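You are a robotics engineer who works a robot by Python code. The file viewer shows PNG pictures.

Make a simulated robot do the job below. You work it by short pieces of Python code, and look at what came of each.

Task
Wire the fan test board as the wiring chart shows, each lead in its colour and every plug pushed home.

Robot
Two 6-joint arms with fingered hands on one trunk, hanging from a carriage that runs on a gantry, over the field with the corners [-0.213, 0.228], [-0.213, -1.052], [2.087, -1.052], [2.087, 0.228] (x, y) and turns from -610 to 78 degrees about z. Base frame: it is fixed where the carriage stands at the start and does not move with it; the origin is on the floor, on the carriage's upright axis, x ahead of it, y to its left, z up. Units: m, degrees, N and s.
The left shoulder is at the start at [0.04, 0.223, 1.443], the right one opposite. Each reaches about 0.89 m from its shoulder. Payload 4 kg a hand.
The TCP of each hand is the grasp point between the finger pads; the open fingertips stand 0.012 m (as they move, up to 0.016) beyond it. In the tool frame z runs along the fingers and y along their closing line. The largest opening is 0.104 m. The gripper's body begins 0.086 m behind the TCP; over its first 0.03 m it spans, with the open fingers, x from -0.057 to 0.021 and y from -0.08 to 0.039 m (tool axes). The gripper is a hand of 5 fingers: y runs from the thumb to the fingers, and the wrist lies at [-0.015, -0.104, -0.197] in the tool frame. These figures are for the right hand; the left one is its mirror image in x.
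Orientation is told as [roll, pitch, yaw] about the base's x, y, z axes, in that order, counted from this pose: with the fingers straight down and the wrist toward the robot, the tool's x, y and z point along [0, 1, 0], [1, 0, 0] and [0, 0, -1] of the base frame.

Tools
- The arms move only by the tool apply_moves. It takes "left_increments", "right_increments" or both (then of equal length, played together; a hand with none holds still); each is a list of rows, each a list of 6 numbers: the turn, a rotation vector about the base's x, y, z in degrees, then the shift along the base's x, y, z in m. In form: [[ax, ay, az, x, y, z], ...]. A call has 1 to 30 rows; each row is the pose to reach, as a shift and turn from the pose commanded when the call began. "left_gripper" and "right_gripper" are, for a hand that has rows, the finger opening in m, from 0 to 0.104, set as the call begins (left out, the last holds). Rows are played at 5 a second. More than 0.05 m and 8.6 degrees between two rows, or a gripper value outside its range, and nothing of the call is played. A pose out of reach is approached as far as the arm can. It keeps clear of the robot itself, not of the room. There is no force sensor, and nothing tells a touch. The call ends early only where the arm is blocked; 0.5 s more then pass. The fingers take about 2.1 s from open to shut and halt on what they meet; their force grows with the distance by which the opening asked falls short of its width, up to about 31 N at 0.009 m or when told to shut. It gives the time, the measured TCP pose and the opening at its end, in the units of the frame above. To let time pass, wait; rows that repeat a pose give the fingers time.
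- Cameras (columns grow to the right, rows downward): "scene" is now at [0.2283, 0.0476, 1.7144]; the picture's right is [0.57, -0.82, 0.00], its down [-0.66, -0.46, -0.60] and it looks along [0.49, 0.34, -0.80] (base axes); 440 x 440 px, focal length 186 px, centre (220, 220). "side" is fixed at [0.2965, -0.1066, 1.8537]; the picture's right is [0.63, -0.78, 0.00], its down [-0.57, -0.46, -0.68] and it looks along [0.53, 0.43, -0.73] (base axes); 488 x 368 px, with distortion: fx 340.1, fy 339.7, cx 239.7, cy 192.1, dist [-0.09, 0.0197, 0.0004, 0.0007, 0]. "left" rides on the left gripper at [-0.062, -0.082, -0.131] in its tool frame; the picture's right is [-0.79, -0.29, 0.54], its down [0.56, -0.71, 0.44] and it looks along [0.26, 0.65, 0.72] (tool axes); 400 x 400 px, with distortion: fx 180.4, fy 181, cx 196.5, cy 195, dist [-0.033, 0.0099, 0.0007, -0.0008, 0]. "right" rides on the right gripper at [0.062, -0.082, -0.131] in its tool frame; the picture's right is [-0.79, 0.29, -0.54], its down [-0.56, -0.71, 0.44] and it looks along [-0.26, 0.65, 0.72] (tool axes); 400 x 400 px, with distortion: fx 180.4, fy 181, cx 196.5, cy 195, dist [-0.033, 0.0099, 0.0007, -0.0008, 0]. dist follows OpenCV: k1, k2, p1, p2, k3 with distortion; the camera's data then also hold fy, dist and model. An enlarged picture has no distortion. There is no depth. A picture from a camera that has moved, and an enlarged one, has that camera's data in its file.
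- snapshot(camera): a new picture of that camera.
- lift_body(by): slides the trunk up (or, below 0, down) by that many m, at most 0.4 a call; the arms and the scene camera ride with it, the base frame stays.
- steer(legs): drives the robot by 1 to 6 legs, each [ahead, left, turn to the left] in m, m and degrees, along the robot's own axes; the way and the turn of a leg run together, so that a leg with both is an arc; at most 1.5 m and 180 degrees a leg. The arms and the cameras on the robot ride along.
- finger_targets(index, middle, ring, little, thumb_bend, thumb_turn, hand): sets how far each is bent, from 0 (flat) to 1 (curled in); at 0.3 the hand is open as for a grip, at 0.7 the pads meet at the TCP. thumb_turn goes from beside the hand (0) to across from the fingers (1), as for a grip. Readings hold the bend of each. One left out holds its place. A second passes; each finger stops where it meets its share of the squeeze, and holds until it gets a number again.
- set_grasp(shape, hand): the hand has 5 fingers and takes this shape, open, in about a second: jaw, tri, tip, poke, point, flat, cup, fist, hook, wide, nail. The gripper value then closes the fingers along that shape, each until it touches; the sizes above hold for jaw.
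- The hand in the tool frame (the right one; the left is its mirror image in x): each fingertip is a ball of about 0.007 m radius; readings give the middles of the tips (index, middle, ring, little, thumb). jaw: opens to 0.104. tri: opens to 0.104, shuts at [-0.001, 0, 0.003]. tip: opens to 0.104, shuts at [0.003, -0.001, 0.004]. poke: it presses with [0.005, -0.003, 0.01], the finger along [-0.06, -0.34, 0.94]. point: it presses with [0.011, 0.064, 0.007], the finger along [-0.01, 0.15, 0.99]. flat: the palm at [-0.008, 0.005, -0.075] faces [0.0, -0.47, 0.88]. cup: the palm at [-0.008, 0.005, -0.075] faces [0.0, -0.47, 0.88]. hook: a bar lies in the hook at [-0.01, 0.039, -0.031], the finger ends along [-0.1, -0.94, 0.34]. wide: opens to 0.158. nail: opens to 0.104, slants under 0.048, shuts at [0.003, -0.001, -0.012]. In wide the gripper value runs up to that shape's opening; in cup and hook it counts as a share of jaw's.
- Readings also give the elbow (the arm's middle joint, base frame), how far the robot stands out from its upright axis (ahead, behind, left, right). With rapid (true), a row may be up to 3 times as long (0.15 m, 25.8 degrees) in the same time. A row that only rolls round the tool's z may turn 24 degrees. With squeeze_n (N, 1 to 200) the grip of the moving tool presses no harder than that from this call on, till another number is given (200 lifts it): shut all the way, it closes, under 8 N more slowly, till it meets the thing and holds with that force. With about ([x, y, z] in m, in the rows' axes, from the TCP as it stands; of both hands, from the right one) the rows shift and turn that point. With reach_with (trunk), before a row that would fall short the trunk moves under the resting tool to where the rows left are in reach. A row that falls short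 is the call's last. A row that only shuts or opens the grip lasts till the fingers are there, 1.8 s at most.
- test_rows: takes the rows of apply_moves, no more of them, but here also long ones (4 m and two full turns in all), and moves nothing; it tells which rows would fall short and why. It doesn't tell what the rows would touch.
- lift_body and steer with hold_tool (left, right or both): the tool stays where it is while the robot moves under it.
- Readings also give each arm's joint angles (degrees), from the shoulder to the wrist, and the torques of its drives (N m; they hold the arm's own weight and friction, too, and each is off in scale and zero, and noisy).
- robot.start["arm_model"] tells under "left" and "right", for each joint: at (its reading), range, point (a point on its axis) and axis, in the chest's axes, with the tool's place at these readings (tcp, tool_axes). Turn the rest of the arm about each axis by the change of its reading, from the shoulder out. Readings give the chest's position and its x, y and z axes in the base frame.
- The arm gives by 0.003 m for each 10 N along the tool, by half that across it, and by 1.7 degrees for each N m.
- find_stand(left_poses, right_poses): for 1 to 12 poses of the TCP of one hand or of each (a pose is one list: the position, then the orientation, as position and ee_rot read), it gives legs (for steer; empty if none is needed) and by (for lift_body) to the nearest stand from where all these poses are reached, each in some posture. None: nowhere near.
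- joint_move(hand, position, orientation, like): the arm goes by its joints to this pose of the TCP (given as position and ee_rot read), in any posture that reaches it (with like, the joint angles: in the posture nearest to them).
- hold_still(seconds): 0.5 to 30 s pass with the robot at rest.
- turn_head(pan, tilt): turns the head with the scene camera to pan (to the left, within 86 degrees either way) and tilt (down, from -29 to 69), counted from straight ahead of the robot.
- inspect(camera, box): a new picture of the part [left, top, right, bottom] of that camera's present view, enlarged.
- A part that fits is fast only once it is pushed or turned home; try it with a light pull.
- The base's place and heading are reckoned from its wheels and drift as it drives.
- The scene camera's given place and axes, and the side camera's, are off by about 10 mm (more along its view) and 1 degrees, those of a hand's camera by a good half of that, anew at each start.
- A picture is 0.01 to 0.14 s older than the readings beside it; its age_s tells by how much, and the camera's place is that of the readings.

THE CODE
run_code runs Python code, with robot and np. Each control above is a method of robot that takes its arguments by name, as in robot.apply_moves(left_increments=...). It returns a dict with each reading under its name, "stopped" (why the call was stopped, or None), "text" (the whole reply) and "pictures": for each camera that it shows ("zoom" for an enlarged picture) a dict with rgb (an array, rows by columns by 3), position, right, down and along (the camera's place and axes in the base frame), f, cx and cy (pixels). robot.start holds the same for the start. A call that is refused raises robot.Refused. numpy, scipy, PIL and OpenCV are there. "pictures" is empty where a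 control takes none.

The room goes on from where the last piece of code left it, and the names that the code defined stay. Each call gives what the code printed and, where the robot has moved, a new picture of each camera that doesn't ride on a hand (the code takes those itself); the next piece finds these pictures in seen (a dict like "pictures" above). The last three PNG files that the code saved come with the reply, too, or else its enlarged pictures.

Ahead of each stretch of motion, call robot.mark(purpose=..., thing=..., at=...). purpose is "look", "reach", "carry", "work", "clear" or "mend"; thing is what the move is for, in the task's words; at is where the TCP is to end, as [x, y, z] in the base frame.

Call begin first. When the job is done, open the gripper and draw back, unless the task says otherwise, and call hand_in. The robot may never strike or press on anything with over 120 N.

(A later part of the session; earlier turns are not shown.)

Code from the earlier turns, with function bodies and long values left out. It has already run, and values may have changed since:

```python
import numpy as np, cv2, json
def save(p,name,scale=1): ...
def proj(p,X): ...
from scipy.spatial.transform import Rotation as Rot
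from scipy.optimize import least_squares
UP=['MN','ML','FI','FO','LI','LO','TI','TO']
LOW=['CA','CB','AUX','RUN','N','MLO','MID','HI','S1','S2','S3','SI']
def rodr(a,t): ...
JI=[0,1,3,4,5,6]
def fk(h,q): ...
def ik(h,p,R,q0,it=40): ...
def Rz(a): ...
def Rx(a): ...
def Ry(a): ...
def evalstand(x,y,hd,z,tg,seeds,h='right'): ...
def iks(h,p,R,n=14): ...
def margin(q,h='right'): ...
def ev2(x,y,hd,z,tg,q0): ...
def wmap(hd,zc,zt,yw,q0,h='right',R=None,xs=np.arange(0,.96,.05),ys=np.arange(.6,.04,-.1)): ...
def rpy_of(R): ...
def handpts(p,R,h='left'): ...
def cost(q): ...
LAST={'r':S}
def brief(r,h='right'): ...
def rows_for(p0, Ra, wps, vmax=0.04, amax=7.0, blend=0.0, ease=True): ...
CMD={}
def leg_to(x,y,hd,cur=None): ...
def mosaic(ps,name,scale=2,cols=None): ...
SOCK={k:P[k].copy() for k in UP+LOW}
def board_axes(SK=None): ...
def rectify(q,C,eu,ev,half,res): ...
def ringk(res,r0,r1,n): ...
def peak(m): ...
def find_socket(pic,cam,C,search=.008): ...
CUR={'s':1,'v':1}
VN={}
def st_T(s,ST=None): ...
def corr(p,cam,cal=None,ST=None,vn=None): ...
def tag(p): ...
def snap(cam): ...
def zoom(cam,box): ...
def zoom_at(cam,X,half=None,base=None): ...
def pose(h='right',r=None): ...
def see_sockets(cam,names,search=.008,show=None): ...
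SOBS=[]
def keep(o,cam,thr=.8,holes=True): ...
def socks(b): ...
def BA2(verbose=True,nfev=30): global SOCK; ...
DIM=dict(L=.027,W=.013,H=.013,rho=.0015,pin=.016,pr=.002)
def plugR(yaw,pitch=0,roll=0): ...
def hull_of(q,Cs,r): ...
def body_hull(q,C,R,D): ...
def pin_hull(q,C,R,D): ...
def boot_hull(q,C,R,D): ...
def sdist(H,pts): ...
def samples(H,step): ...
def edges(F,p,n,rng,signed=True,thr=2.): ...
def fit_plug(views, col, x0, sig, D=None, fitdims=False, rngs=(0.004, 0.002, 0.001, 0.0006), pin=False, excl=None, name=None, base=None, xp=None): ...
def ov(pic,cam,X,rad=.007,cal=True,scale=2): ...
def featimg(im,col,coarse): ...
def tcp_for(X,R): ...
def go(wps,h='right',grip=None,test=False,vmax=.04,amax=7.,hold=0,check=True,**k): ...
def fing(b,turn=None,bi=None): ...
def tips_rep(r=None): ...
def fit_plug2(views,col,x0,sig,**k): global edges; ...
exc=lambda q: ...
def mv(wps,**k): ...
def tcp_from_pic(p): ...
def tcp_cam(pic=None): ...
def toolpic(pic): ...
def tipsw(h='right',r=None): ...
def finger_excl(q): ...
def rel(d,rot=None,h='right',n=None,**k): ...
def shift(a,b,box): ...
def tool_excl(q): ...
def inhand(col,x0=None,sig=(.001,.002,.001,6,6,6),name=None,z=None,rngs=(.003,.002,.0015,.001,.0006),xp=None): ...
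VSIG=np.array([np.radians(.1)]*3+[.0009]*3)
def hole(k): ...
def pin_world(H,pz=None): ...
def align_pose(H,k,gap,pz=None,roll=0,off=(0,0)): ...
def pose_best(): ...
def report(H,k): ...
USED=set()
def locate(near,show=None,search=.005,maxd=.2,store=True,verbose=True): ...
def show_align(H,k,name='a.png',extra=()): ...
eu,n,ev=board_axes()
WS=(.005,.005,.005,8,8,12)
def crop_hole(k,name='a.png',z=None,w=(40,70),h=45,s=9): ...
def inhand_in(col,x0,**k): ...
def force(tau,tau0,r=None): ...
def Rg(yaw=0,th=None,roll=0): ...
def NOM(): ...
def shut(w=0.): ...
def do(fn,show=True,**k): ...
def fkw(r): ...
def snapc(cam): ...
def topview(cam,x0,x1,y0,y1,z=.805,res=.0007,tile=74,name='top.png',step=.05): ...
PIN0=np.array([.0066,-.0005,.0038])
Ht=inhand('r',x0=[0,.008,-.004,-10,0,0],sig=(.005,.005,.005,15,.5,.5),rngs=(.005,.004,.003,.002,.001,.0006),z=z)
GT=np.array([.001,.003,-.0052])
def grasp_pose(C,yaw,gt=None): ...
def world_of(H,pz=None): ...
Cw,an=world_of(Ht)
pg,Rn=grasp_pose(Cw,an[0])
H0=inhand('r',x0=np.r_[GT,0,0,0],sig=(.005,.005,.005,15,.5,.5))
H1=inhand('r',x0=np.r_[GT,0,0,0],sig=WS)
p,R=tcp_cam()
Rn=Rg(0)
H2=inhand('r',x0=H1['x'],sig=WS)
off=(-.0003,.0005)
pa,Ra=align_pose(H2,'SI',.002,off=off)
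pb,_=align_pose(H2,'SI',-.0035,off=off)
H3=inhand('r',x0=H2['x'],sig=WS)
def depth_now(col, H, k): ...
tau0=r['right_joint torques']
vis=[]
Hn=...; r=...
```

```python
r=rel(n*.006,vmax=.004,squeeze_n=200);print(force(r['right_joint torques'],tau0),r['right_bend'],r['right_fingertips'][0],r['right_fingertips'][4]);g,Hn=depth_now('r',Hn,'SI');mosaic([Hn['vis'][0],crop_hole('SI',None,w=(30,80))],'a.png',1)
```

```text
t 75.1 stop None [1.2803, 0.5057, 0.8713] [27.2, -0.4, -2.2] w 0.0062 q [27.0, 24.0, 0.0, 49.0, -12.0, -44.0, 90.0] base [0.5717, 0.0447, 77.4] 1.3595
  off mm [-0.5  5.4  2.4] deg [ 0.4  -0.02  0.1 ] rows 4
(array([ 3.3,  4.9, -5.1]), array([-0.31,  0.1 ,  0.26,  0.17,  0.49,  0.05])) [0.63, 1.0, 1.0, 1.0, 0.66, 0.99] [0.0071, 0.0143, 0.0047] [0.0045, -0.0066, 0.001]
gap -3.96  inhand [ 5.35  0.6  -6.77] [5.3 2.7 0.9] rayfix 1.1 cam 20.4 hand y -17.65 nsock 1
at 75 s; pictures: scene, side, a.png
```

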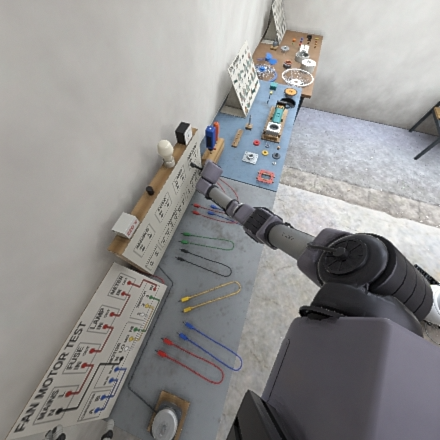

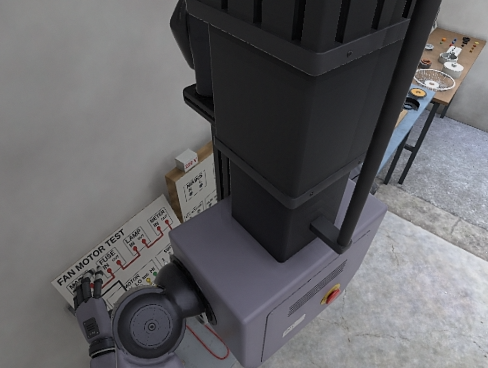

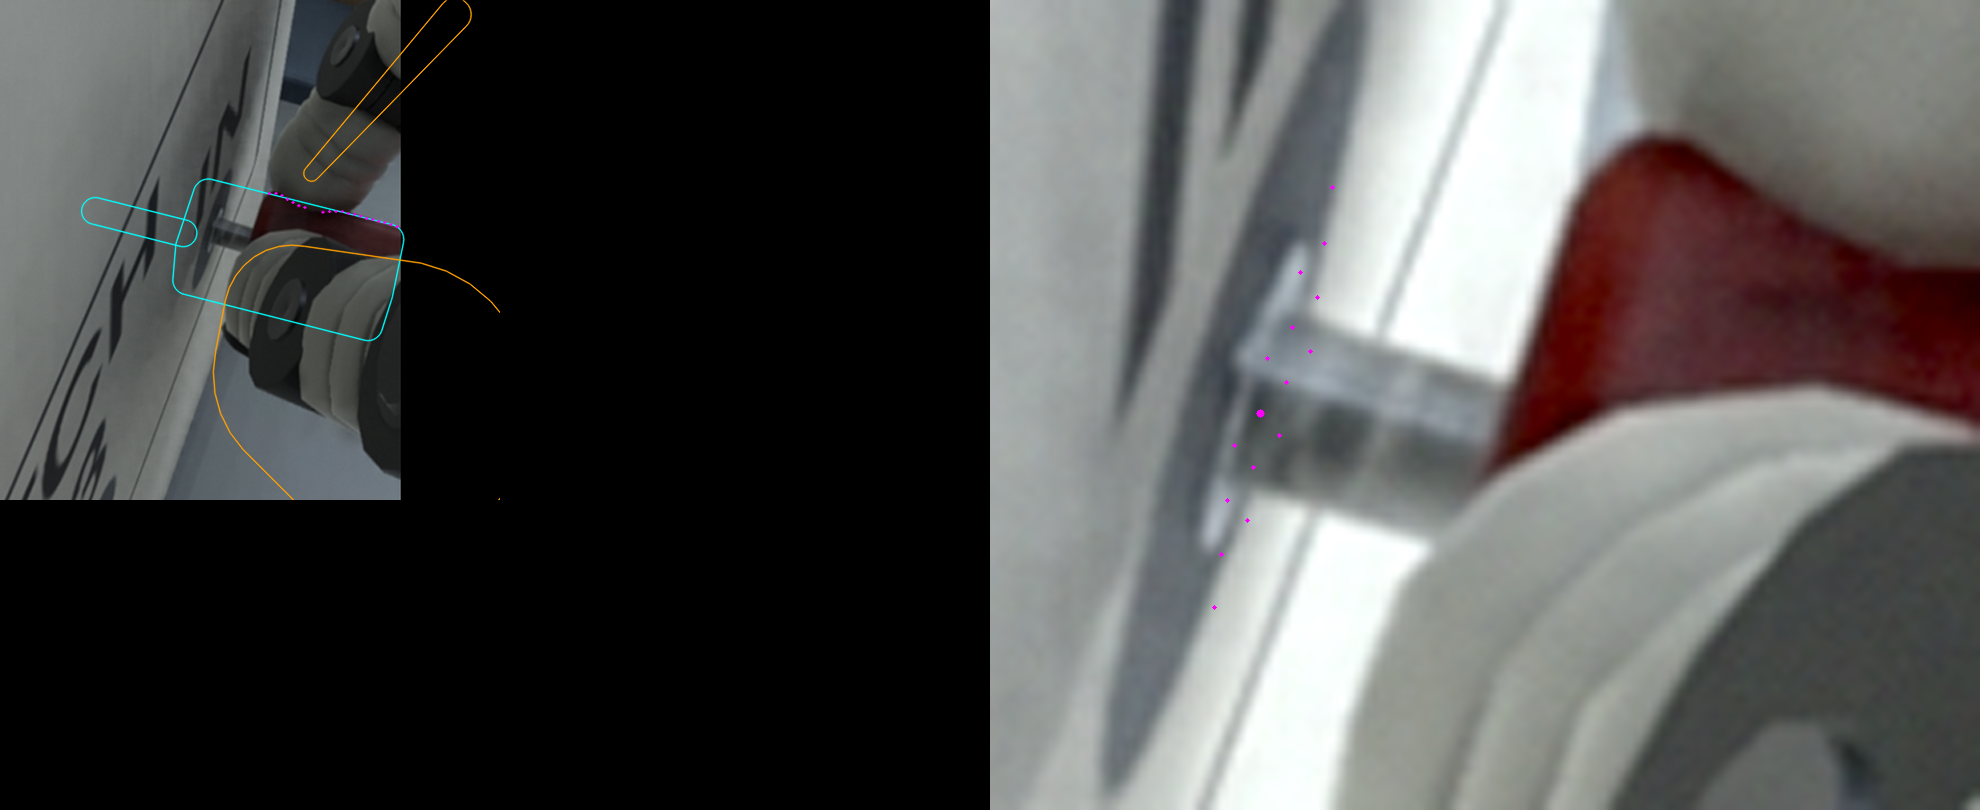

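```python
CL0=np.array([-.002,.0095,.004])
HM=np.array([[-.058,.01,-.04,0],[-.058,-.03,-.1,0],[-.05,.03,-.07,.008],[.02,.035,-.06,.008],[-.046,.01,-.038,.009],[-.028,.016,-.026,.009],[0,-.052,-.1,.005],[.066,-.092,-.142,.018],[-.015,-.104,-.197,.05],[-.015,-.07,-.14,.04]])
def Rclaw(rho,beta,tilt=0):
    # rho 0: back of hand up; 90: hand on its side, index up; 180: palm up
    z=np.array([0,np.cos(np.radians(beta)),-np.sin(np.radians(beta))]);x=np.array([-1.,0,0]);R=np.array([x,np.cross(z,x),z]).T
    return Rx(-tilt)@Ry(rho)@R
def chest():
    r=LAST['r'];Rs,ts=st_T(CUR['s']);return Rs@np.array(r['chest position'])+ts,r['robot x, y, heading'][2]
def ikw(p,R,q0=None,ch=None):
    c,hd=ch or chest();q0=np.array(LAST['r']['right_joint angles'])[JI] if q0 is None else q0
    return ik('right',Rz(-hd)@(p-c),Rz(-hd)@R,q0,60)
q0=np.array(LAST['r']['right_joint angles'])[JI];X=hole('SI')-n*.04
for rho in(0,30,60,90,120,150,180):
    for beta in(0,15,30,45):
        R=Rclaw(rho,beta,6 if 45<rho<135 else 0);p=X-R@CL0;W=p+HM[:,:3]@R.T;q,e=ikw(p,R)
        print(rho,beta,'low %.3f'%((W[:,2]-HM[:,3]).min()-.801),'turn %d'%np.degrees(Rot.from_matrix(R@pose()[1].T).magnitude()),q.round(),'e %.3f'%e)
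```

```text
0 0 low -0.100 turn 106 [  26.   37.    7. -164.  -80.  172.] e 0.210
0 15 low -0.044 turn 100 [16. 26. 25. -7. 78. 49.] e 0.154
0 30 low 0.016 turn 95 [ 16.  30.  26. -17.  67.  51.] e 0.108
0 45 low 0.069 turn 92 [ 19.  33.  25. -32.  57.  57.] e 0.065
30 0 low -0.091 turn 85 [  24.   32.   25. -157.  -77.  172.] e 0.315
30 15 low -0.043 turn 80 [16. 25. 25. -2. 68. 71.] e 0.126
30 30 low 0.009 turn 78 [ 29.  29.   2. -21.  76.  76.] e 0.122
30 45 low 0.057 turn 78 [ 37.  40.   7. 134. -73. -83.] e 0.123
60 0 low -0.033 turn 64 [26. 21. 12. 10. 58. 79.] e 0.077
60 15 low -0.003 turn 62 [29. 26.  3. -8. 63. 92.] e 0.078
60 30 low 0.028 turn 64 [ 32.  38.   8. 148. -65. -62.] e 0.109
60 45 low 0.034 turn 69 [ 39.  39.   6. 129. -77. -51.] e 0.148
90 0 low 0.013 turn 56 [28. 23. 13. 17. 39. 95.] e 0.002
90 15 low 0.012 turn 59 [ 7. 32. 62. 63.  2. 57.] e 0.052
90 30 low 0.012 turn 64 [ 23.  39.  25. 150. -54. -27.] e 0.101
90 45 low 0.011 turn 72 [ 16.  40.  39. 144. -64. -11.] e 0.158
120 0 low 0.012 turn 63 [ 12.  27.  50.  17.  -1. 124.] e 0.024
120 15 low 0.002 turn 68 [ 37.  38.   3. 144. -43. -10.] e 0.005
120 30 low -0.007 turn 76 [ 36.  37.   2. 141. -63.  -4.] e 0.086
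120 45 low -0.015 turn 85 [ 19.  38.  30. 148. -70.  12.] e 0.172
150 0 low 0.014 turn 84 [ 12.  35.  58.  64. -19. 112.] e 0.000
150 15 low -0.002 turn 91 [ 42.  38.   2. 134. -51.  25.] e 0.014
150 30 low -0.016 turn 99 [ 17.  37.  32. 150. -53.  34.] e 0.096
150 45 low -0.046 turn 109 [ 20.  35.  25. 158. -74.  34.] e 0.174
180 0 low 0.030 turn 105 [ 23.  40.  42.  89. -43. 109.] e 0.000
180 15 low 0.014 turn 112 [ 34.  39.  14. 122. -54.  70.] e 0.041
180 30 low 0.001 turn 121 [ 28.  37.  13. 143. -64.  60.] e 0.098
180 45 low -0.048 turn 130 [ 25.  34.  14. 157. -72.  56.] e 0.138
at 75 s; pictures: none, as the robot has not moved
```

```python
robot.mark(purpose='mend',thing='red plug in SWITCH IN, grip further back',at=(SOCK['SI']+[0,-.035,0]).round(3).tolist())
r=fing(.6,.945)
p,R=pose();CMD['right']=(p,R);Rn=Rx(2.5)@R
r=go([(p+R@PIN0-n*.017+eu*.005-Rn@PIN0,Rn)],vmax=.01);tau0=r['right_joint torques']
Hn['x']=np.array([2,6,-5.5,0,0,0.])*[.001,.001,.001,1,1,1]
g,Hn=depth_now('r',Hn,'SI');report(Hn,'SI');mosaic([Hn['vis'][0],Hn['z']],'a.png',1.4)
```

```text
t 76.2 w 0.0257 [0.6, 1.0, 1.0, 1.0, 0.61, 0.96] [0.0073, 0.0203, 0.0041] [0.0071, -0.0205, 0.0026] [1.2803, 0.5051, 0.8697]
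t 77.4 stop None [1.2843, 0.4874, 0.8688] [29.4, 0.0, -2.0] w 0.0263 q [22.0, 26.0, 0.0, 54.0, -9.0, -43.0, 92.0] base [0.5717, 0.0447, 77.4] 1.3594
  off mm [-1.  -0.7 -0.6] deg [-0.09  0.31  0.12] rows 4
gap 4.93  inhand [ 3.1   8.53 -6.87] [  2.3   2.7 -10.4] rayfix -0.5 cam 43.1 hand y -34.59 nsock 4
tip-hole mm [ 0.08  8.66 -0.02] axis yaw,pitch [0.2 2. ]
at 77 s; pictures: scene, side, a.png
```

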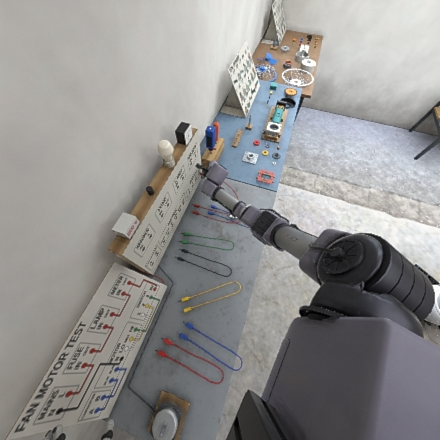

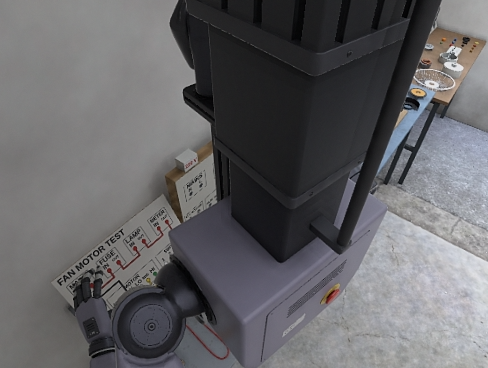

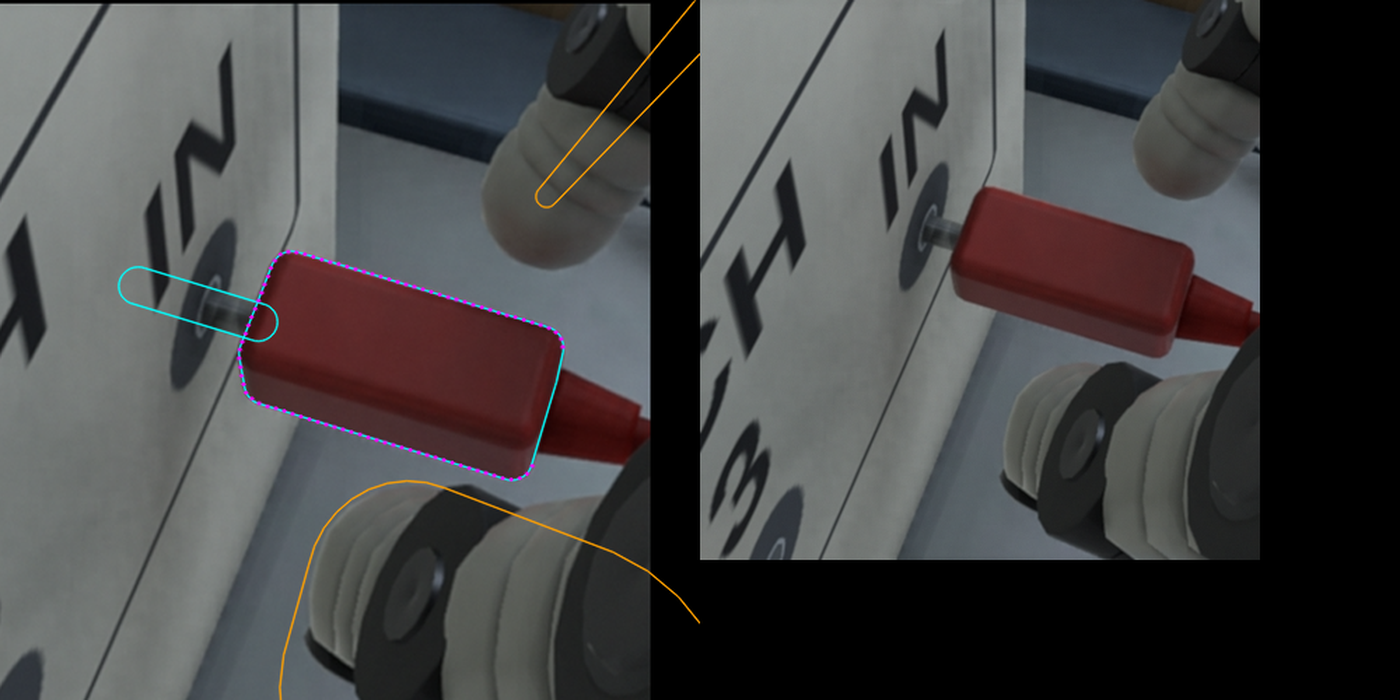

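```python
Cw,an=world_of(Hn);Rn=Rg(0,roll=-8);pg=Cw-Rn@(PIN0+NOM()@np.array([.0005,.006,-.0037]))
r=mv([(pg,Rn)],vmax=.005);tau0=r['right_joint torques']
r=fing(.76,.942)
Hn['x']=np.array([.001,.006,-.0037,0,0,-2]);g,Hn=depth_now('r',Hn,'SI');report(Hn,'SI');v0=Hn['vis'][0]
def press(adv0,adv1,rad=.0015,turns=2,extra=(0,0),**k):
    Rs,_=st_T(CUR['s']);eu,n,ev=board_axes();N=4*turns;rows=[np.r_[0,0,0,n*adv0*.6],np.r_[0,0,0,n*adv0]]
    for i in range(N):
        a=i*np.pi/2;rows.append(np.r_[0,0,0,n*(adv0+(adv1-adv0)*(i+1)/N)+rad*(-np.cos(a)*eu+np.sin(a)*ev)+extra[0]*eu+extra[1]*ev])
    rows.append(np.r_[0,0,0,n*adv1+extra[0]*eu+extra[1]*ev]);rows=np.array(rows);rows[:,3:]=rows[:,3:]@Rs
    return do('apply_moves',right_increments=rows.round(5).tolist(),**k)
robot.mark(purpose='work',thing='red plug home in SWITCH IN',at=(SOCK['SI']+[0,-.025,0]).round(3).tolist())
r=press(.005,.011,rad=.002);print(force(r['right_joint torques'],tau0),r['right_bend'],r['right_fingertips'][0],r['right_fingertips'][4])
g,Hn=depth_now('r',Hn,'SI');report(Hn,'SI');mosaic([v0,Hn['vis'][0]],'a.png',1.4)
```

```text
t 78.5 stop None [1.2877, 0.4897, 0.8675] [30.4, -7.8, -0.3] w 0.0263 q [21.0, 24.0, 0.0, 50.0, -23.0, -35.0, 100.0] base [0.5717, 0.0447, 77.4] 1.3594
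  off mm [ 0.5 -1.5  0.2] deg [ 0.4   0.2  -0.26] rows 3
t 79.8 w 0.0057 [0.66, 1.0, 1.0, 1.0, 0.71, 0.97] [0.0071, 0.0137, 0.0033] [0.0072, -0.0071, 0.003] [1.2838, 0.4908, 0.8662]
gap 5.11  inhand [ 5.54  5.57 -2.79] [3.6 1.5 0.2] rayfix -0.7 cam 46.3 hand y -31.92 nsock 4
tip-hole mm [-0.01  8.52  0.1 ] axis yaw,pitch [3.8 1.4]
t 82.1 stop None [1.2844, 0.4924, 0.8651] [29.7, -7.7, -0.2] w 0.0056 q [22.0, 24.0, 0.0, 49.0, -23.0, -35.0, 99.0] base [0.5716, 0.0446, 77.4] 1.3599
(array([10.8, 15.1, -7.9]), array([ 0.09, -0.01,  0.02,  0.27, -0.25, -0.09])) [0.67, 1.0, 1.0, 1.0, 0.71, 0.99] [0.007, 0.0128, 0.0025] [0.005, -0.0072, 0.0035]
gap 5.17  inhand [ 5.01  2.52 -2.31] [ 4.7  3.2 -4.4] rayfix -1.4 cam 41.3 hand y -28.76 nsock 4
tip-hole mm [ 0.06  8.54 -0.24] axis yaw,pitch [4.9 2.3]
at 82 s; pictures: scene, side, a.png
```

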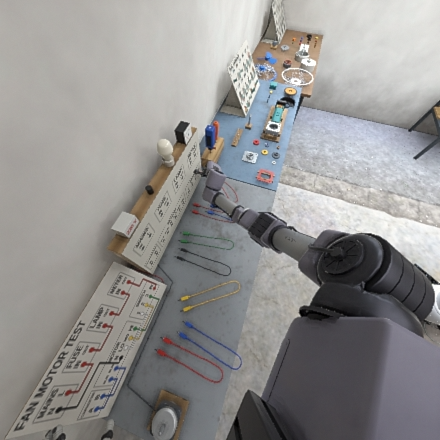

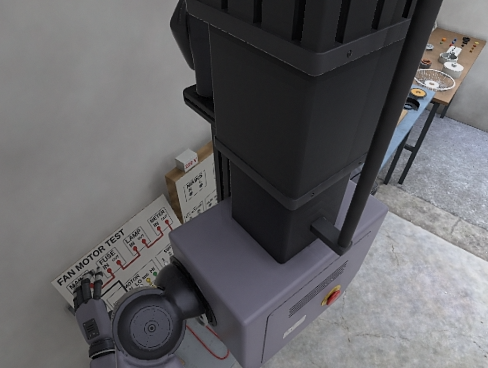

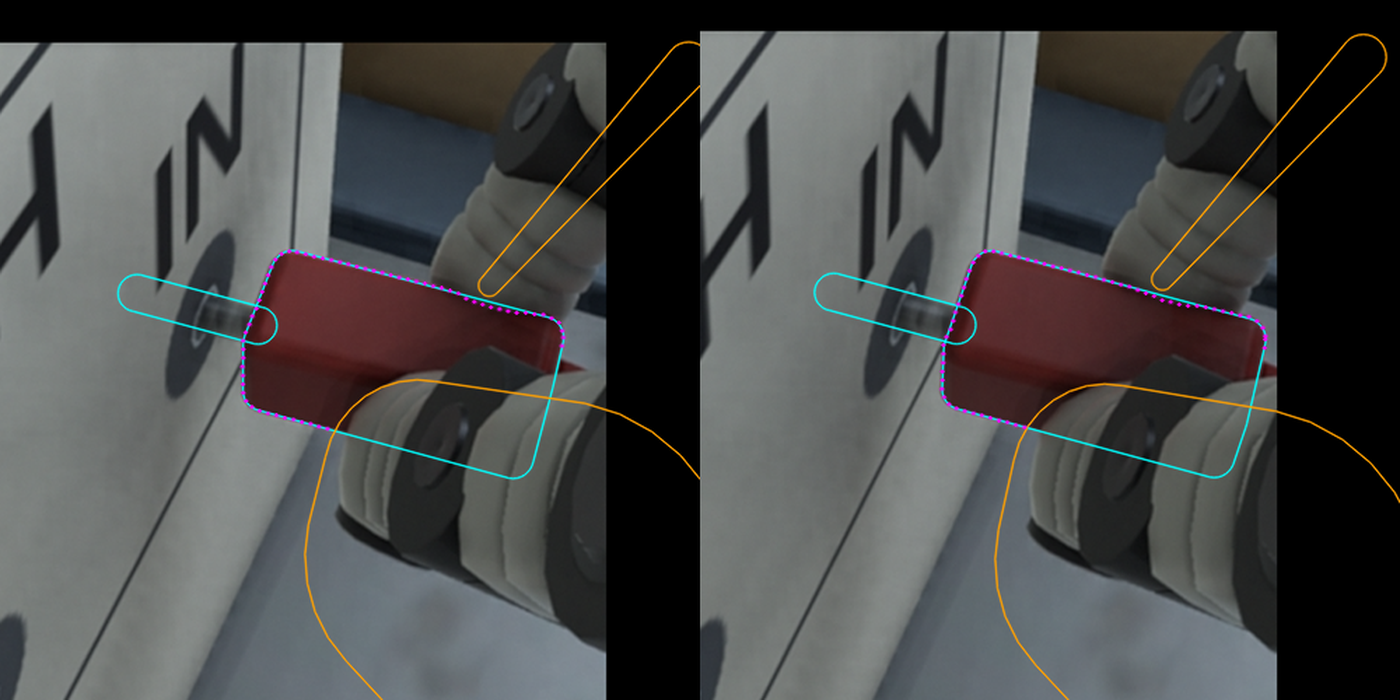

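```python
r=rel(-eu*.0055+ev*.001,vmax=.002);print(force(r['right_joint torques'],tau0),r['right_bend'],r['right_fingertips'][0],r['right_fingertips'][4])
g,Hn=depth_now('r',Hn,'SI');report(Hn,'SI');mosaic([Hn['vis'][0],Hn['z']],'a.png',1.4)
```

```text
t 83.3 stop None [1.2833, 0.4928, 0.8652] [29.5, -7.8, -0.3] w 0.0057 q [22.0, 24.0, 0.0, 49.0, -24.0, -36.0, 99.0] base [0.5717, 0.0447, 77.4] 1.3609
  off mm [ 4.4  0.4 -0.9] deg [-0.2  -0.1  -0.13] rows 5
(array([-2.2,  6.8,  1.8]), array([ 0.28, -0.11, -0.11,  0.01, -0.68, -0.08])) [0.66, 1.0, 1.0, 1.0, 0.71, 1.0] [0.0064, 0.0134, 0.0032] [0.004, -0.0058, 0.003]
gap 5.06  inhand [ 5.96  2.62 -2.78] [ 4.6  2.9 -4.3] rayfix -0.8 cam 40.5 hand y -28.84 nsock 4
tip-hole mm [-0.15  8.56  0.09] axis yaw,pitch [4.6 1.8]
at 83 s; pictures: scene, side, a.png
```

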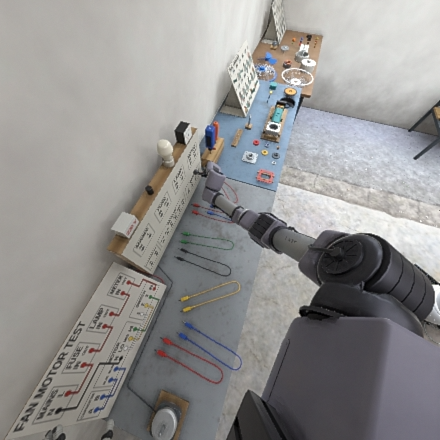

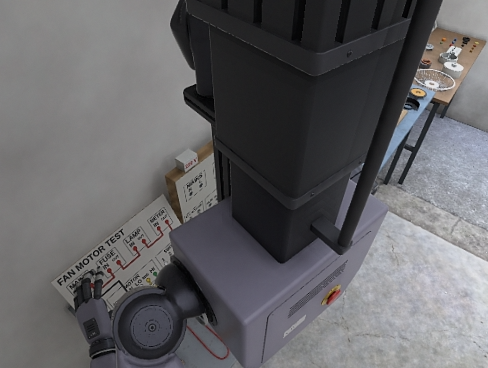

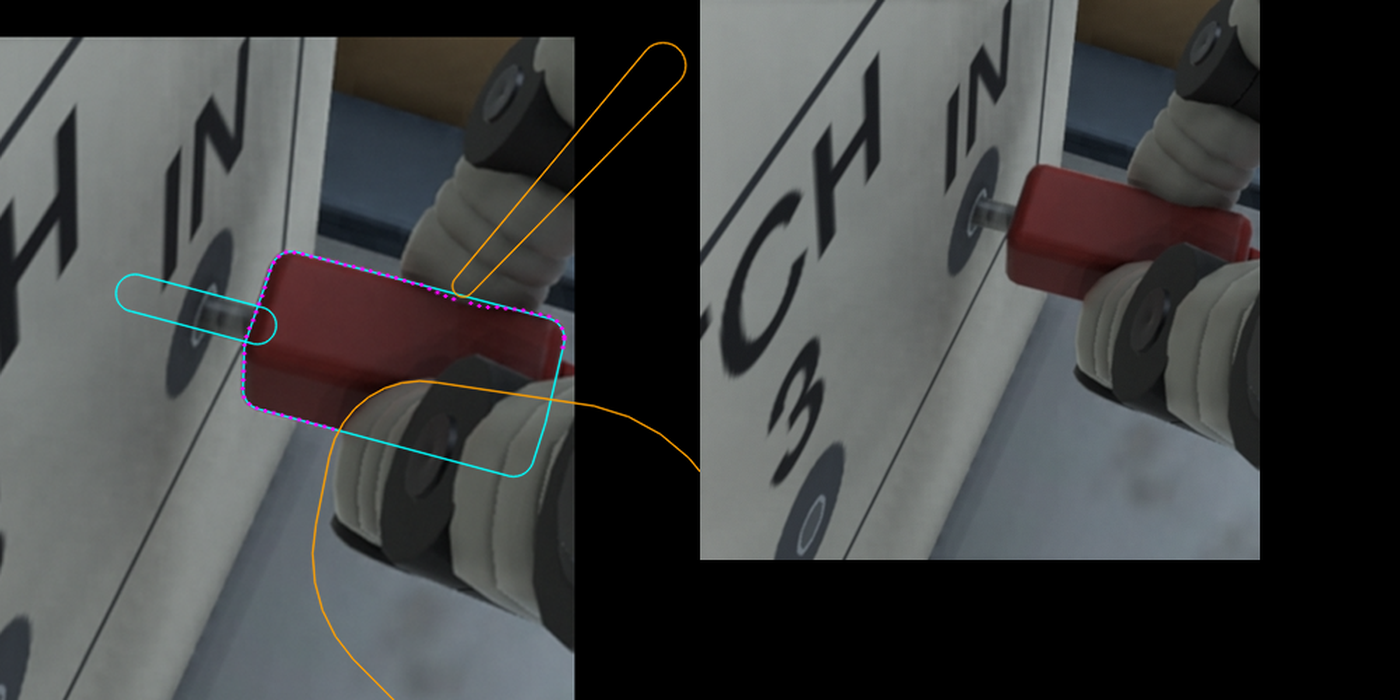

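```python
p,R=pose();CMD['right']=(p,R);Rn=Rz(-3)@R
r=go([(p+R@PIN0-eu*.003-Rn@PIN0,Rn)],vmax=.001,amax=1);print(force(r['right_joint torques'],tau0),r['right_bend'],r['right_fingertips'][0],r['right_fingertips'][4])
g,Hn=depth_now('r',Hn,'SI');report(Hn,'SI');mosaic([Hn['vis'][0],Hn['z']],'a.png',1.4)
```

```text
t 84.5 stop None [1.2809, 0.4935, 0.866] [29.8, -7.7, -3.2] w 0.0055 q [22.0, 23.0, 0.0, 49.0, -27.0, -38.0, 103.0] base [0.5717, 0.0447, 77.4] 1.3609
  off mm [1.  0.7 0.8] deg [0.3  0.08 0.14] rows 5
(array([-1.9,  8.7,  0. ]), array([ 0.19, -0.06, -0.06,  0.16, -0.46, -0.02])) [0.64, 1.0, 1.0, 1.0, 0.71, 1.0] [0.0073, 0.0155, 0.0027] [0.0045, -0.0056, 0.0017]
gap 4.96  inhand [ 7.59  2.68 -2.82] [ 5.9  1.8 -3.7] rayfix -0.9 cam 35.8 hand y -28.48 nsock 2
tip-hole mm [ 0.05  8.66 -0.28] axis yaw,pitch [2.9 0.9]
at 85 s; pictures: scene, side, a.png
```

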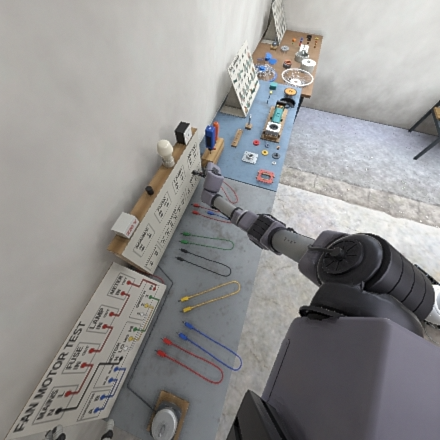

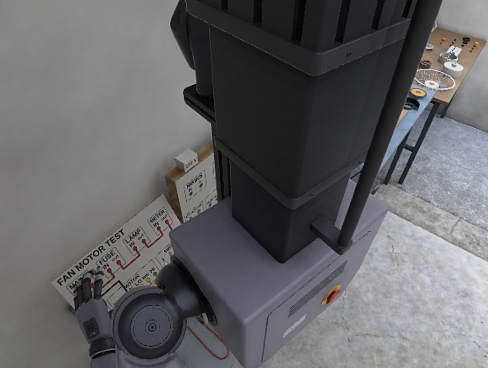

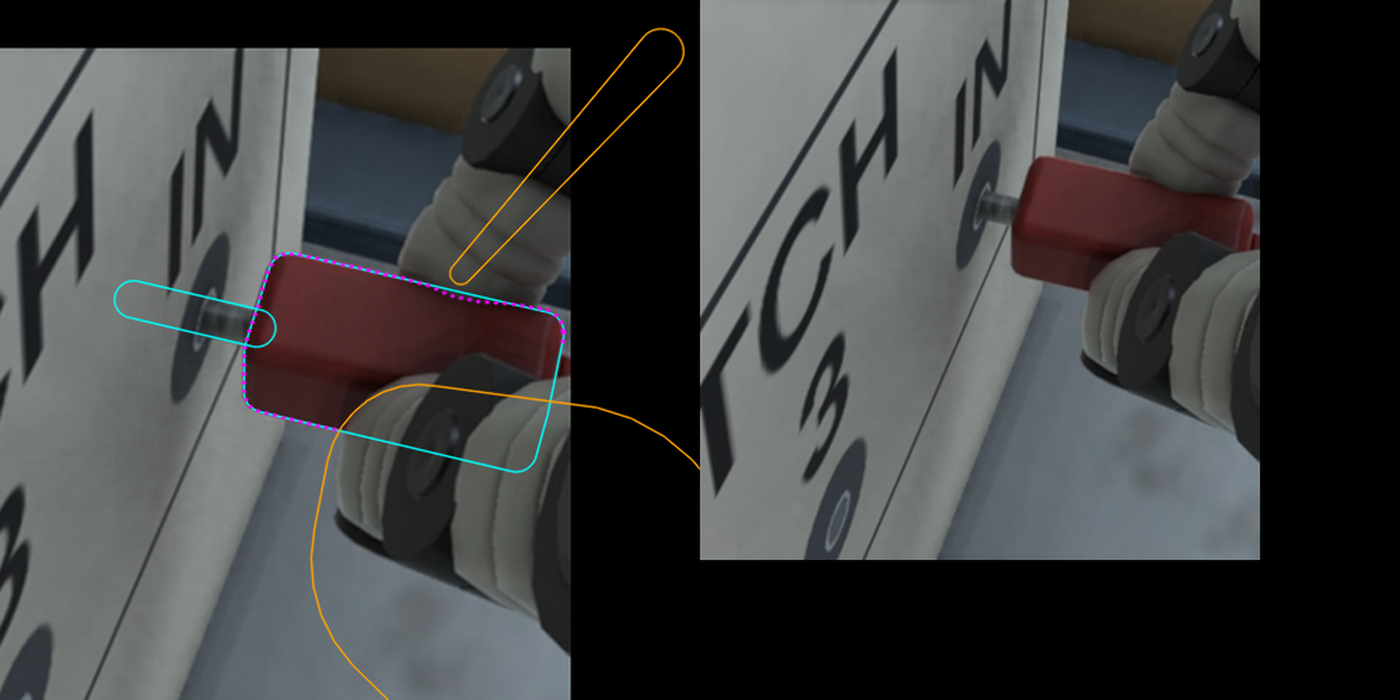

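```python
p,R=pose();CMD['right']=(p,R);Rn=Rz(-1)@R
r=go([(p+R@PIN0-eu*.0035-Rn@PIN0,Rn)],vmax=.001,amax=1);print(force(r['right_joint torques'],tau0),r['right_bend'],r['right_fingertips'][0],r['right_fingertips'][4])
g,Hn=depth_now('r',Hn,'SI');report(Hn,'SI');mosaic([Hn['vis'][0],Hn['z']],'a.png',1.4)
```

```text
t 85.8 stop None [1.2792, 0.4947, 0.8662] [29.7, -8.1, -4.2] w 0.0055 q [22.0, 22.0, 0.0, 50.0, -28.0, -39.0, 104.0] base [0.5717, 0.0447, 77.4] 1.3612
  off mm [1.9 1.2 0.2] deg [-0.13 -0.39 -0.01] rows 6
(array([-4.6,  7.7,  1.2]), array([ 0.13, -0.05, -0.05,  0.13, -0.33,  0.1 ])) [0.62, 1.0, 1.0, 1.0, 0.72, 1.0] [0.0069, 0.0174, 0.0041] [0.0054, -0.0033, 0.0021]
gap 3.99  inhand [ 9.31  2.91 -2.91] [ 5.3  0.2 -0.4] rayfix 0.0 cam 32.3 hand y -27.62 nsock 3
tip-hole mm [0.09 9.5  0.09] axis yaw,pitch [ 1.1 -0.9]
at 86 s; pictures: scene, side, a.png
```

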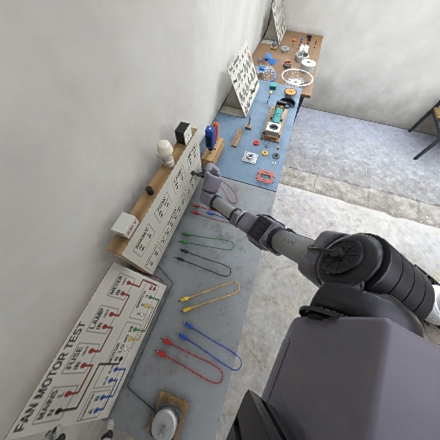

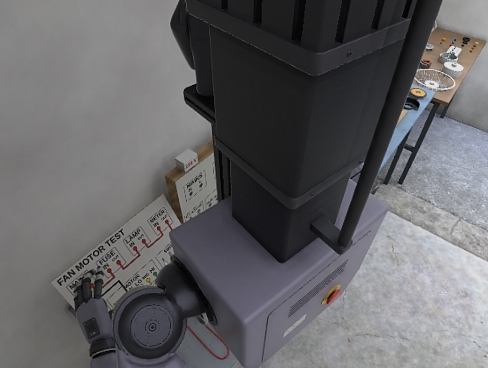

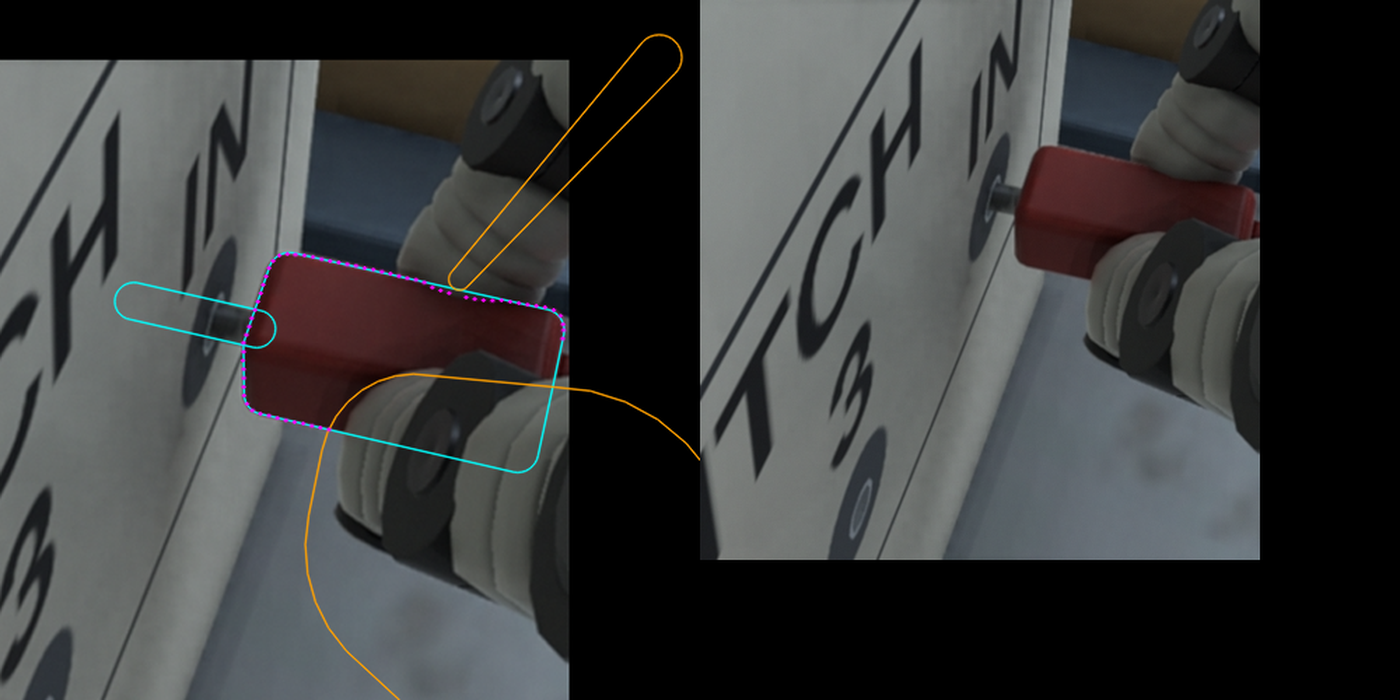

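```python
r=rel(n*.005-eu*.002,vmax=.003);print(force(r['right_joint torques'],tau0),r['right_bend'],r['right_fingertips'][0],r['right_fingertips'][4])
g,Hn=depth_now('r',Hn,'SI');report(Hn,'SI');mosaic([Hn['vis'][0],Hn['z']],'a.png',1.4)
```

```text
t 86.7 stop None [1.2761, 0.4986, 0.8657] [29.5, -8.2, -4.3] w 0.0055 q [23.0, 22.0, 0.0, 49.0, -29.0, -39.0, 105.0] base [0.5717, 0.0447, 77.4] 1.3612
  off mm [-1.1 -1.1 -0.5] deg [-0.2  -0.08 -0.13] rows 4
(array([-4.7,  8.3,  0.7]), array([ 0.12, -0.03, -0.02,  0.21, -0.31,  0.09])) [0.62, 1.0, 1.0, 1.0, 0.72, 0.99] [0.0065, 0.0182, 0.0038] [0.0058, -0.0018, 0.0018]
gap -0.03  inhand [10.12  3.15 -2.6 ] [4.1 0.4 0.1] rayfix 0.2 cam 28.0 hand y -23.78 nsock 2
tip-hole mm [-0.11 13.5  -0.  ] axis yaw,pitch [-0.2 -0.6]
at 87 s; pictures: scene, side, a.png
```

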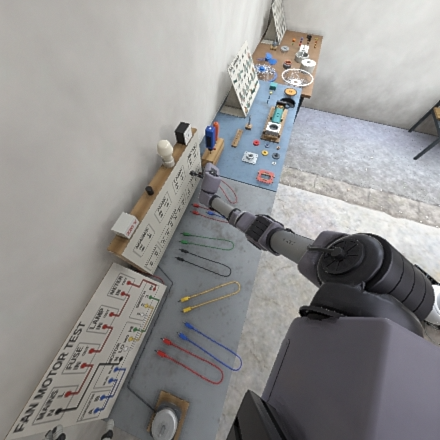

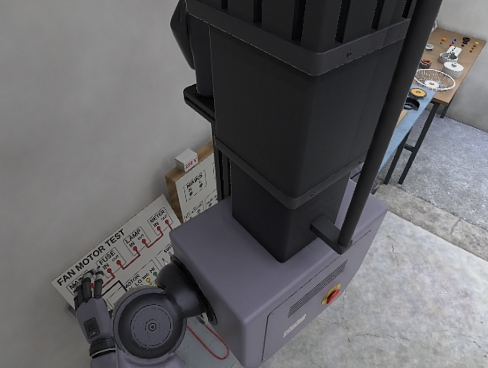

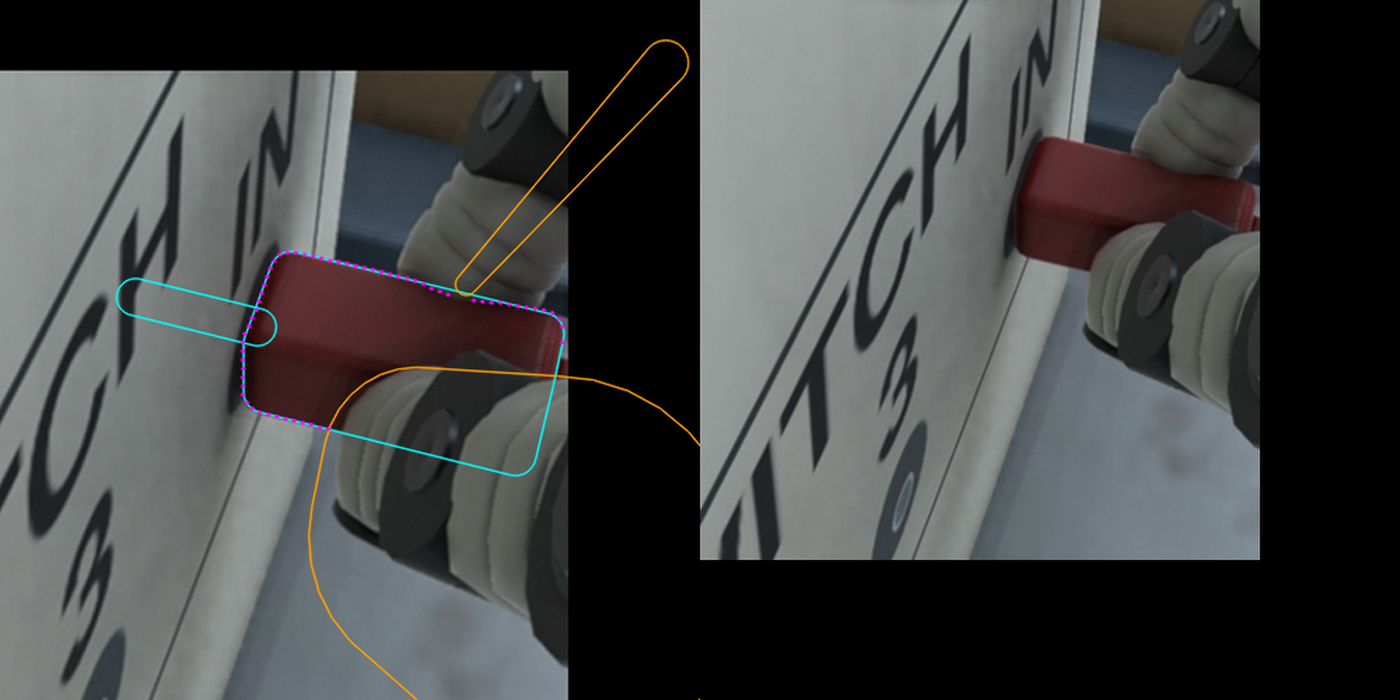

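```python
r=rel(n*.002,vmax=.003);print(force(r['right_joint torques'],tau0));g,Hn=depth_now('r',Hn,'SI')
robot.mark(purpose='work',thing='light pull on the red plug in SWITCH IN',at=(SOCK['SI']+[0,-.025,0]).round(3).tolist())
r=rel(-n*.0125+eu*.003,vmax=.005);print(force(r['right_joint torques'],tau0),r['right_bend'],r['right_fingertips'][0],r['right_fingertips'][4])
g,Hn=depth_now('r',Hn,'SI');report(Hn,'SI');mosaic([Hn['vis'][0],Hn['z']],'a.png',1.4)
```

```text
t 87.5 stop None [1.2766, 0.4994, 0.8661] [29.4, -8.1, -4.3] w 0.0055 q [23.0, 22.0, 0.0, 48.0, -29.0, -39.0, 105.0] base [0.5717, 0.0446, 77.4] 1.3612
  off mm [ 0.5 -1.2  0.4] deg [-0.09  0.11 -0.01] rows 3
(array([-7.2,  7.5,  3.5]), array([ 0.29, -0.11, -0.16,  0.08, -0.63,  0.02]))
gap -0.07  inhand [ 9.47  2.54 -1.47] [ 4.   1.2 -1.8] rayfix 1.5 cam 27.3 hand y -23.38 nsock 3
t 88.8 stop None [1.277, 0.4969, 0.8663] [30.2, -7.8, -4.2] w 0.0057 q [22.0, 22.0, 0.0, 50.0, -28.0, -39.0, 105.0] base [0.5717, 0.0448, 77.4] 1.3615
  off mm [-2.6 10.   0.2] deg [0.81 0.24 0.21] rows 5
(array([-2.7, -3.1,  3.6]), array([-0.05,  0.02,  0.02,  0.  ,  0.08,  0.12])) [0.61, 1.0, 1.0, 1.0, 0.73, 0.98] [0.0065, 0.0182, 0.0038] [0.0066, -0.002, 0.001]
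gap 1.98  inhand [10.17  4.31 -2.88] [ 3.9 -0.3  0.5] rayfix 1.2 cam 33.1 hand y -27.14 nsock 0
tip-hole mm [-0.74 11.32  0.69] axis yaw,pitch [-0.4 -0.7]
at 89 s; pictures: scene, side, a.png
```

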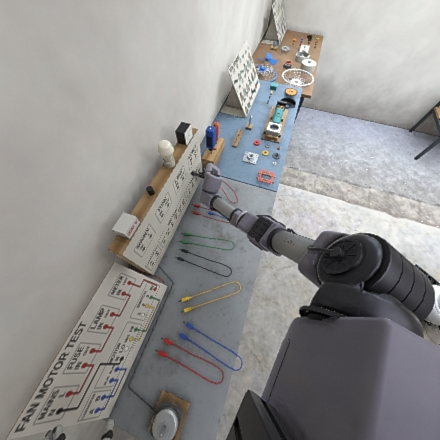

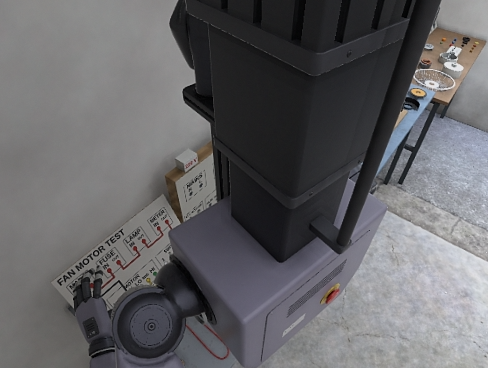

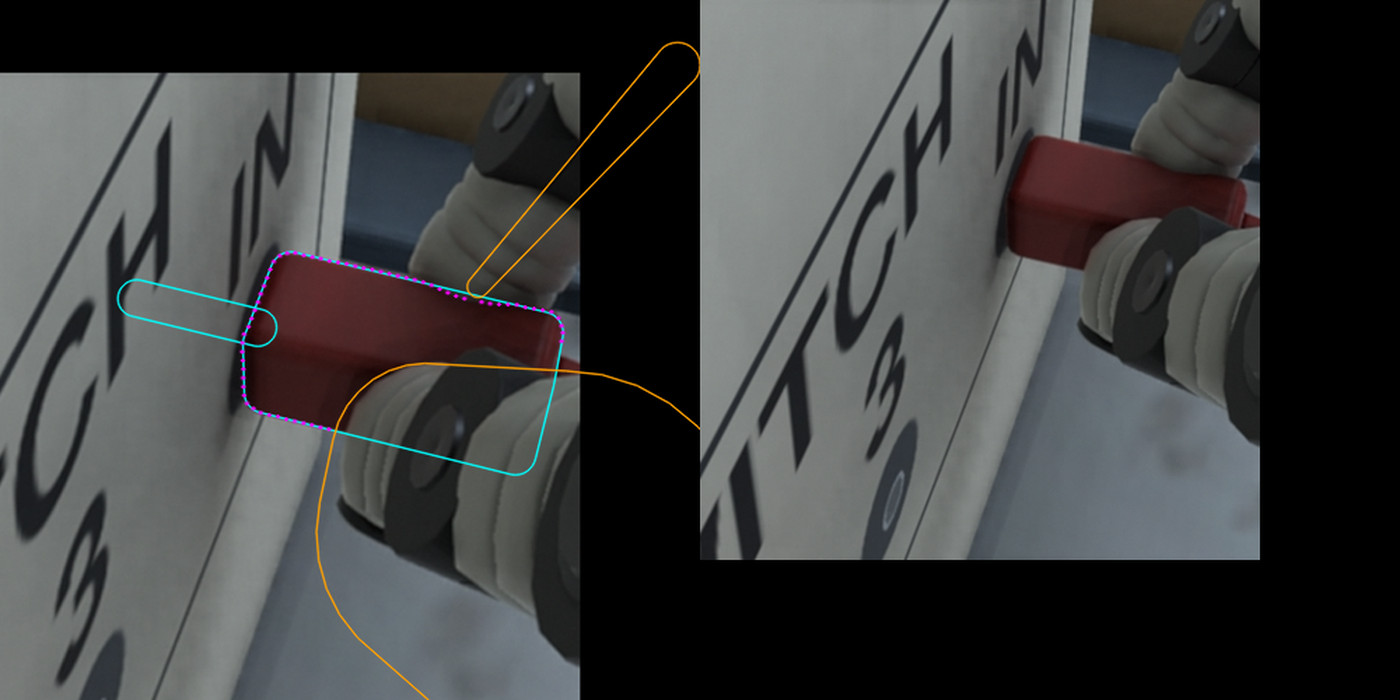

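```python
def locate(near,show=None,search=.012,maxd=.2,store=True,verbose=True):
    names=[k for k in UP+LOW if k not in USED and np.linalg.norm(SOCK[k]-near)<maxd];key=('right',CUR['v'])
    o=see_sockets('right',names,search);ob=[];cost=0
    for it,thr in enumerate((.6,.8,.87)):
        if it:
            for k in o:
                d=find_socket(o[k]['pic'],'right',SOCK[k],.005 if it==1 else .003);d['pic']=o[k]['pic'];o[k]=d;cv2.putText(d['vis'],'%s %.2f %.2f'%(k,d['sd'],d['sh']),(2,12),0,.45,(255,0,0),1)
        nb=[]
        for k,d in o.items():
            if d['sd']>thr: nb.append((d['pic'],SOCK[k],d['disc'],.35 if d['sd']>.87 else 1.5,k,'disc'))
            if it==2 and d['sd']>.7 and d['sh']>.7: nb.append((d['pic'],hole(k),d['hole'],.4,k,'hole'))
        if not nb: continue
        ob=nb
        f=lambda x:np.r_[np.concatenate([(proj(corr(p,'right',vn={key:x}),X)[0]-uv)/sg for p,X,uv,sg,_,_ in ob]),x/VSIG]
        s=least_squares(f,np.zeros(6),x_scale=.001,loss='soft_l1');VN[key]=s.x;cost=s.cost
    if store: SOBS.extend((p,'right',k,t,uv,sg) for p,X,uv,sg,k,t in ob if sg<1)
    if verbose: print('locate',sorted({x[4] for x in ob}),'vn',(VN.get(key,np.zeros(6))[3:]*1000).round(2),'cost',round(cost,1))
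    if show and o: mosaic([d['vis'] for d in o.values()],show,1,min(7,len(o)))
    return o
USED.add('SI')
g,Hn=depth_now('r',Hn,'SI')
robot.mark(purpose='clear',thing='red plug in SWITCH IN',at=[1.31,.42,.91])
r=do('finger_targets',hand='right',index=.56,thumb_bend=.65,thumb_turn=.942);print(r['right_fingertips'][0],r['right_fingertips'][4])
p,R=tcp_cam();Rn=Rg(-5)
robot.mark(purpose='reach',thing='red lead, second plug',at=[1.33,.42,.88])
r=mv([(p-R[:,2]*.025,R,.015),(np.array([1.325,.41,.895]),Rn,.03)])
o=locate(SOCK['SI'],maxd=.25);save(snap('right'),'r.png',2);save(zoom_at('right',hole('SI')-n*.015),'a.png',1.5);_=topview('scene',1.1,1.45,.2,.55)
```

```text
gap -0.09  inhand [10.14  4.3  -2.84] [ 3.8 -0.6 -0.1] rayfix 0.7 cam 30.8 hand y -24.98 nsock 3
t 90.0 stop None [1.2769, 0.4952, 0.8671] [30.2, -7.8, -4.1] w 0.0262 q [21.0, 22.0, 0.0, 51.0, -27.0, -40.0, 105.0] base [0.5717, 0.0447, 77.4] 1.3615
[0.0078, 0.0247, 0.0038] [0.0063, -0.0159, 0.0041]
t 91.8 stop None [1.3257, 0.4083, 0.8951] [30.0, 0.0, -4.7] w 0.0258 q [9.0, 37.0, 0.0, 68.0, 2.0, -47.0, 96.0] base [0.5717, 0.0447, 77.4] 1.3616
  off mm [-0.7  0.1  0.1] deg [-0.   -0.    0.28] rows 7
locate ['S3'] vn [0.29 0.06 0.2 ] cost 0.1
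at 92 s; pictures: scene, side, r.png, a.png, top.png
```

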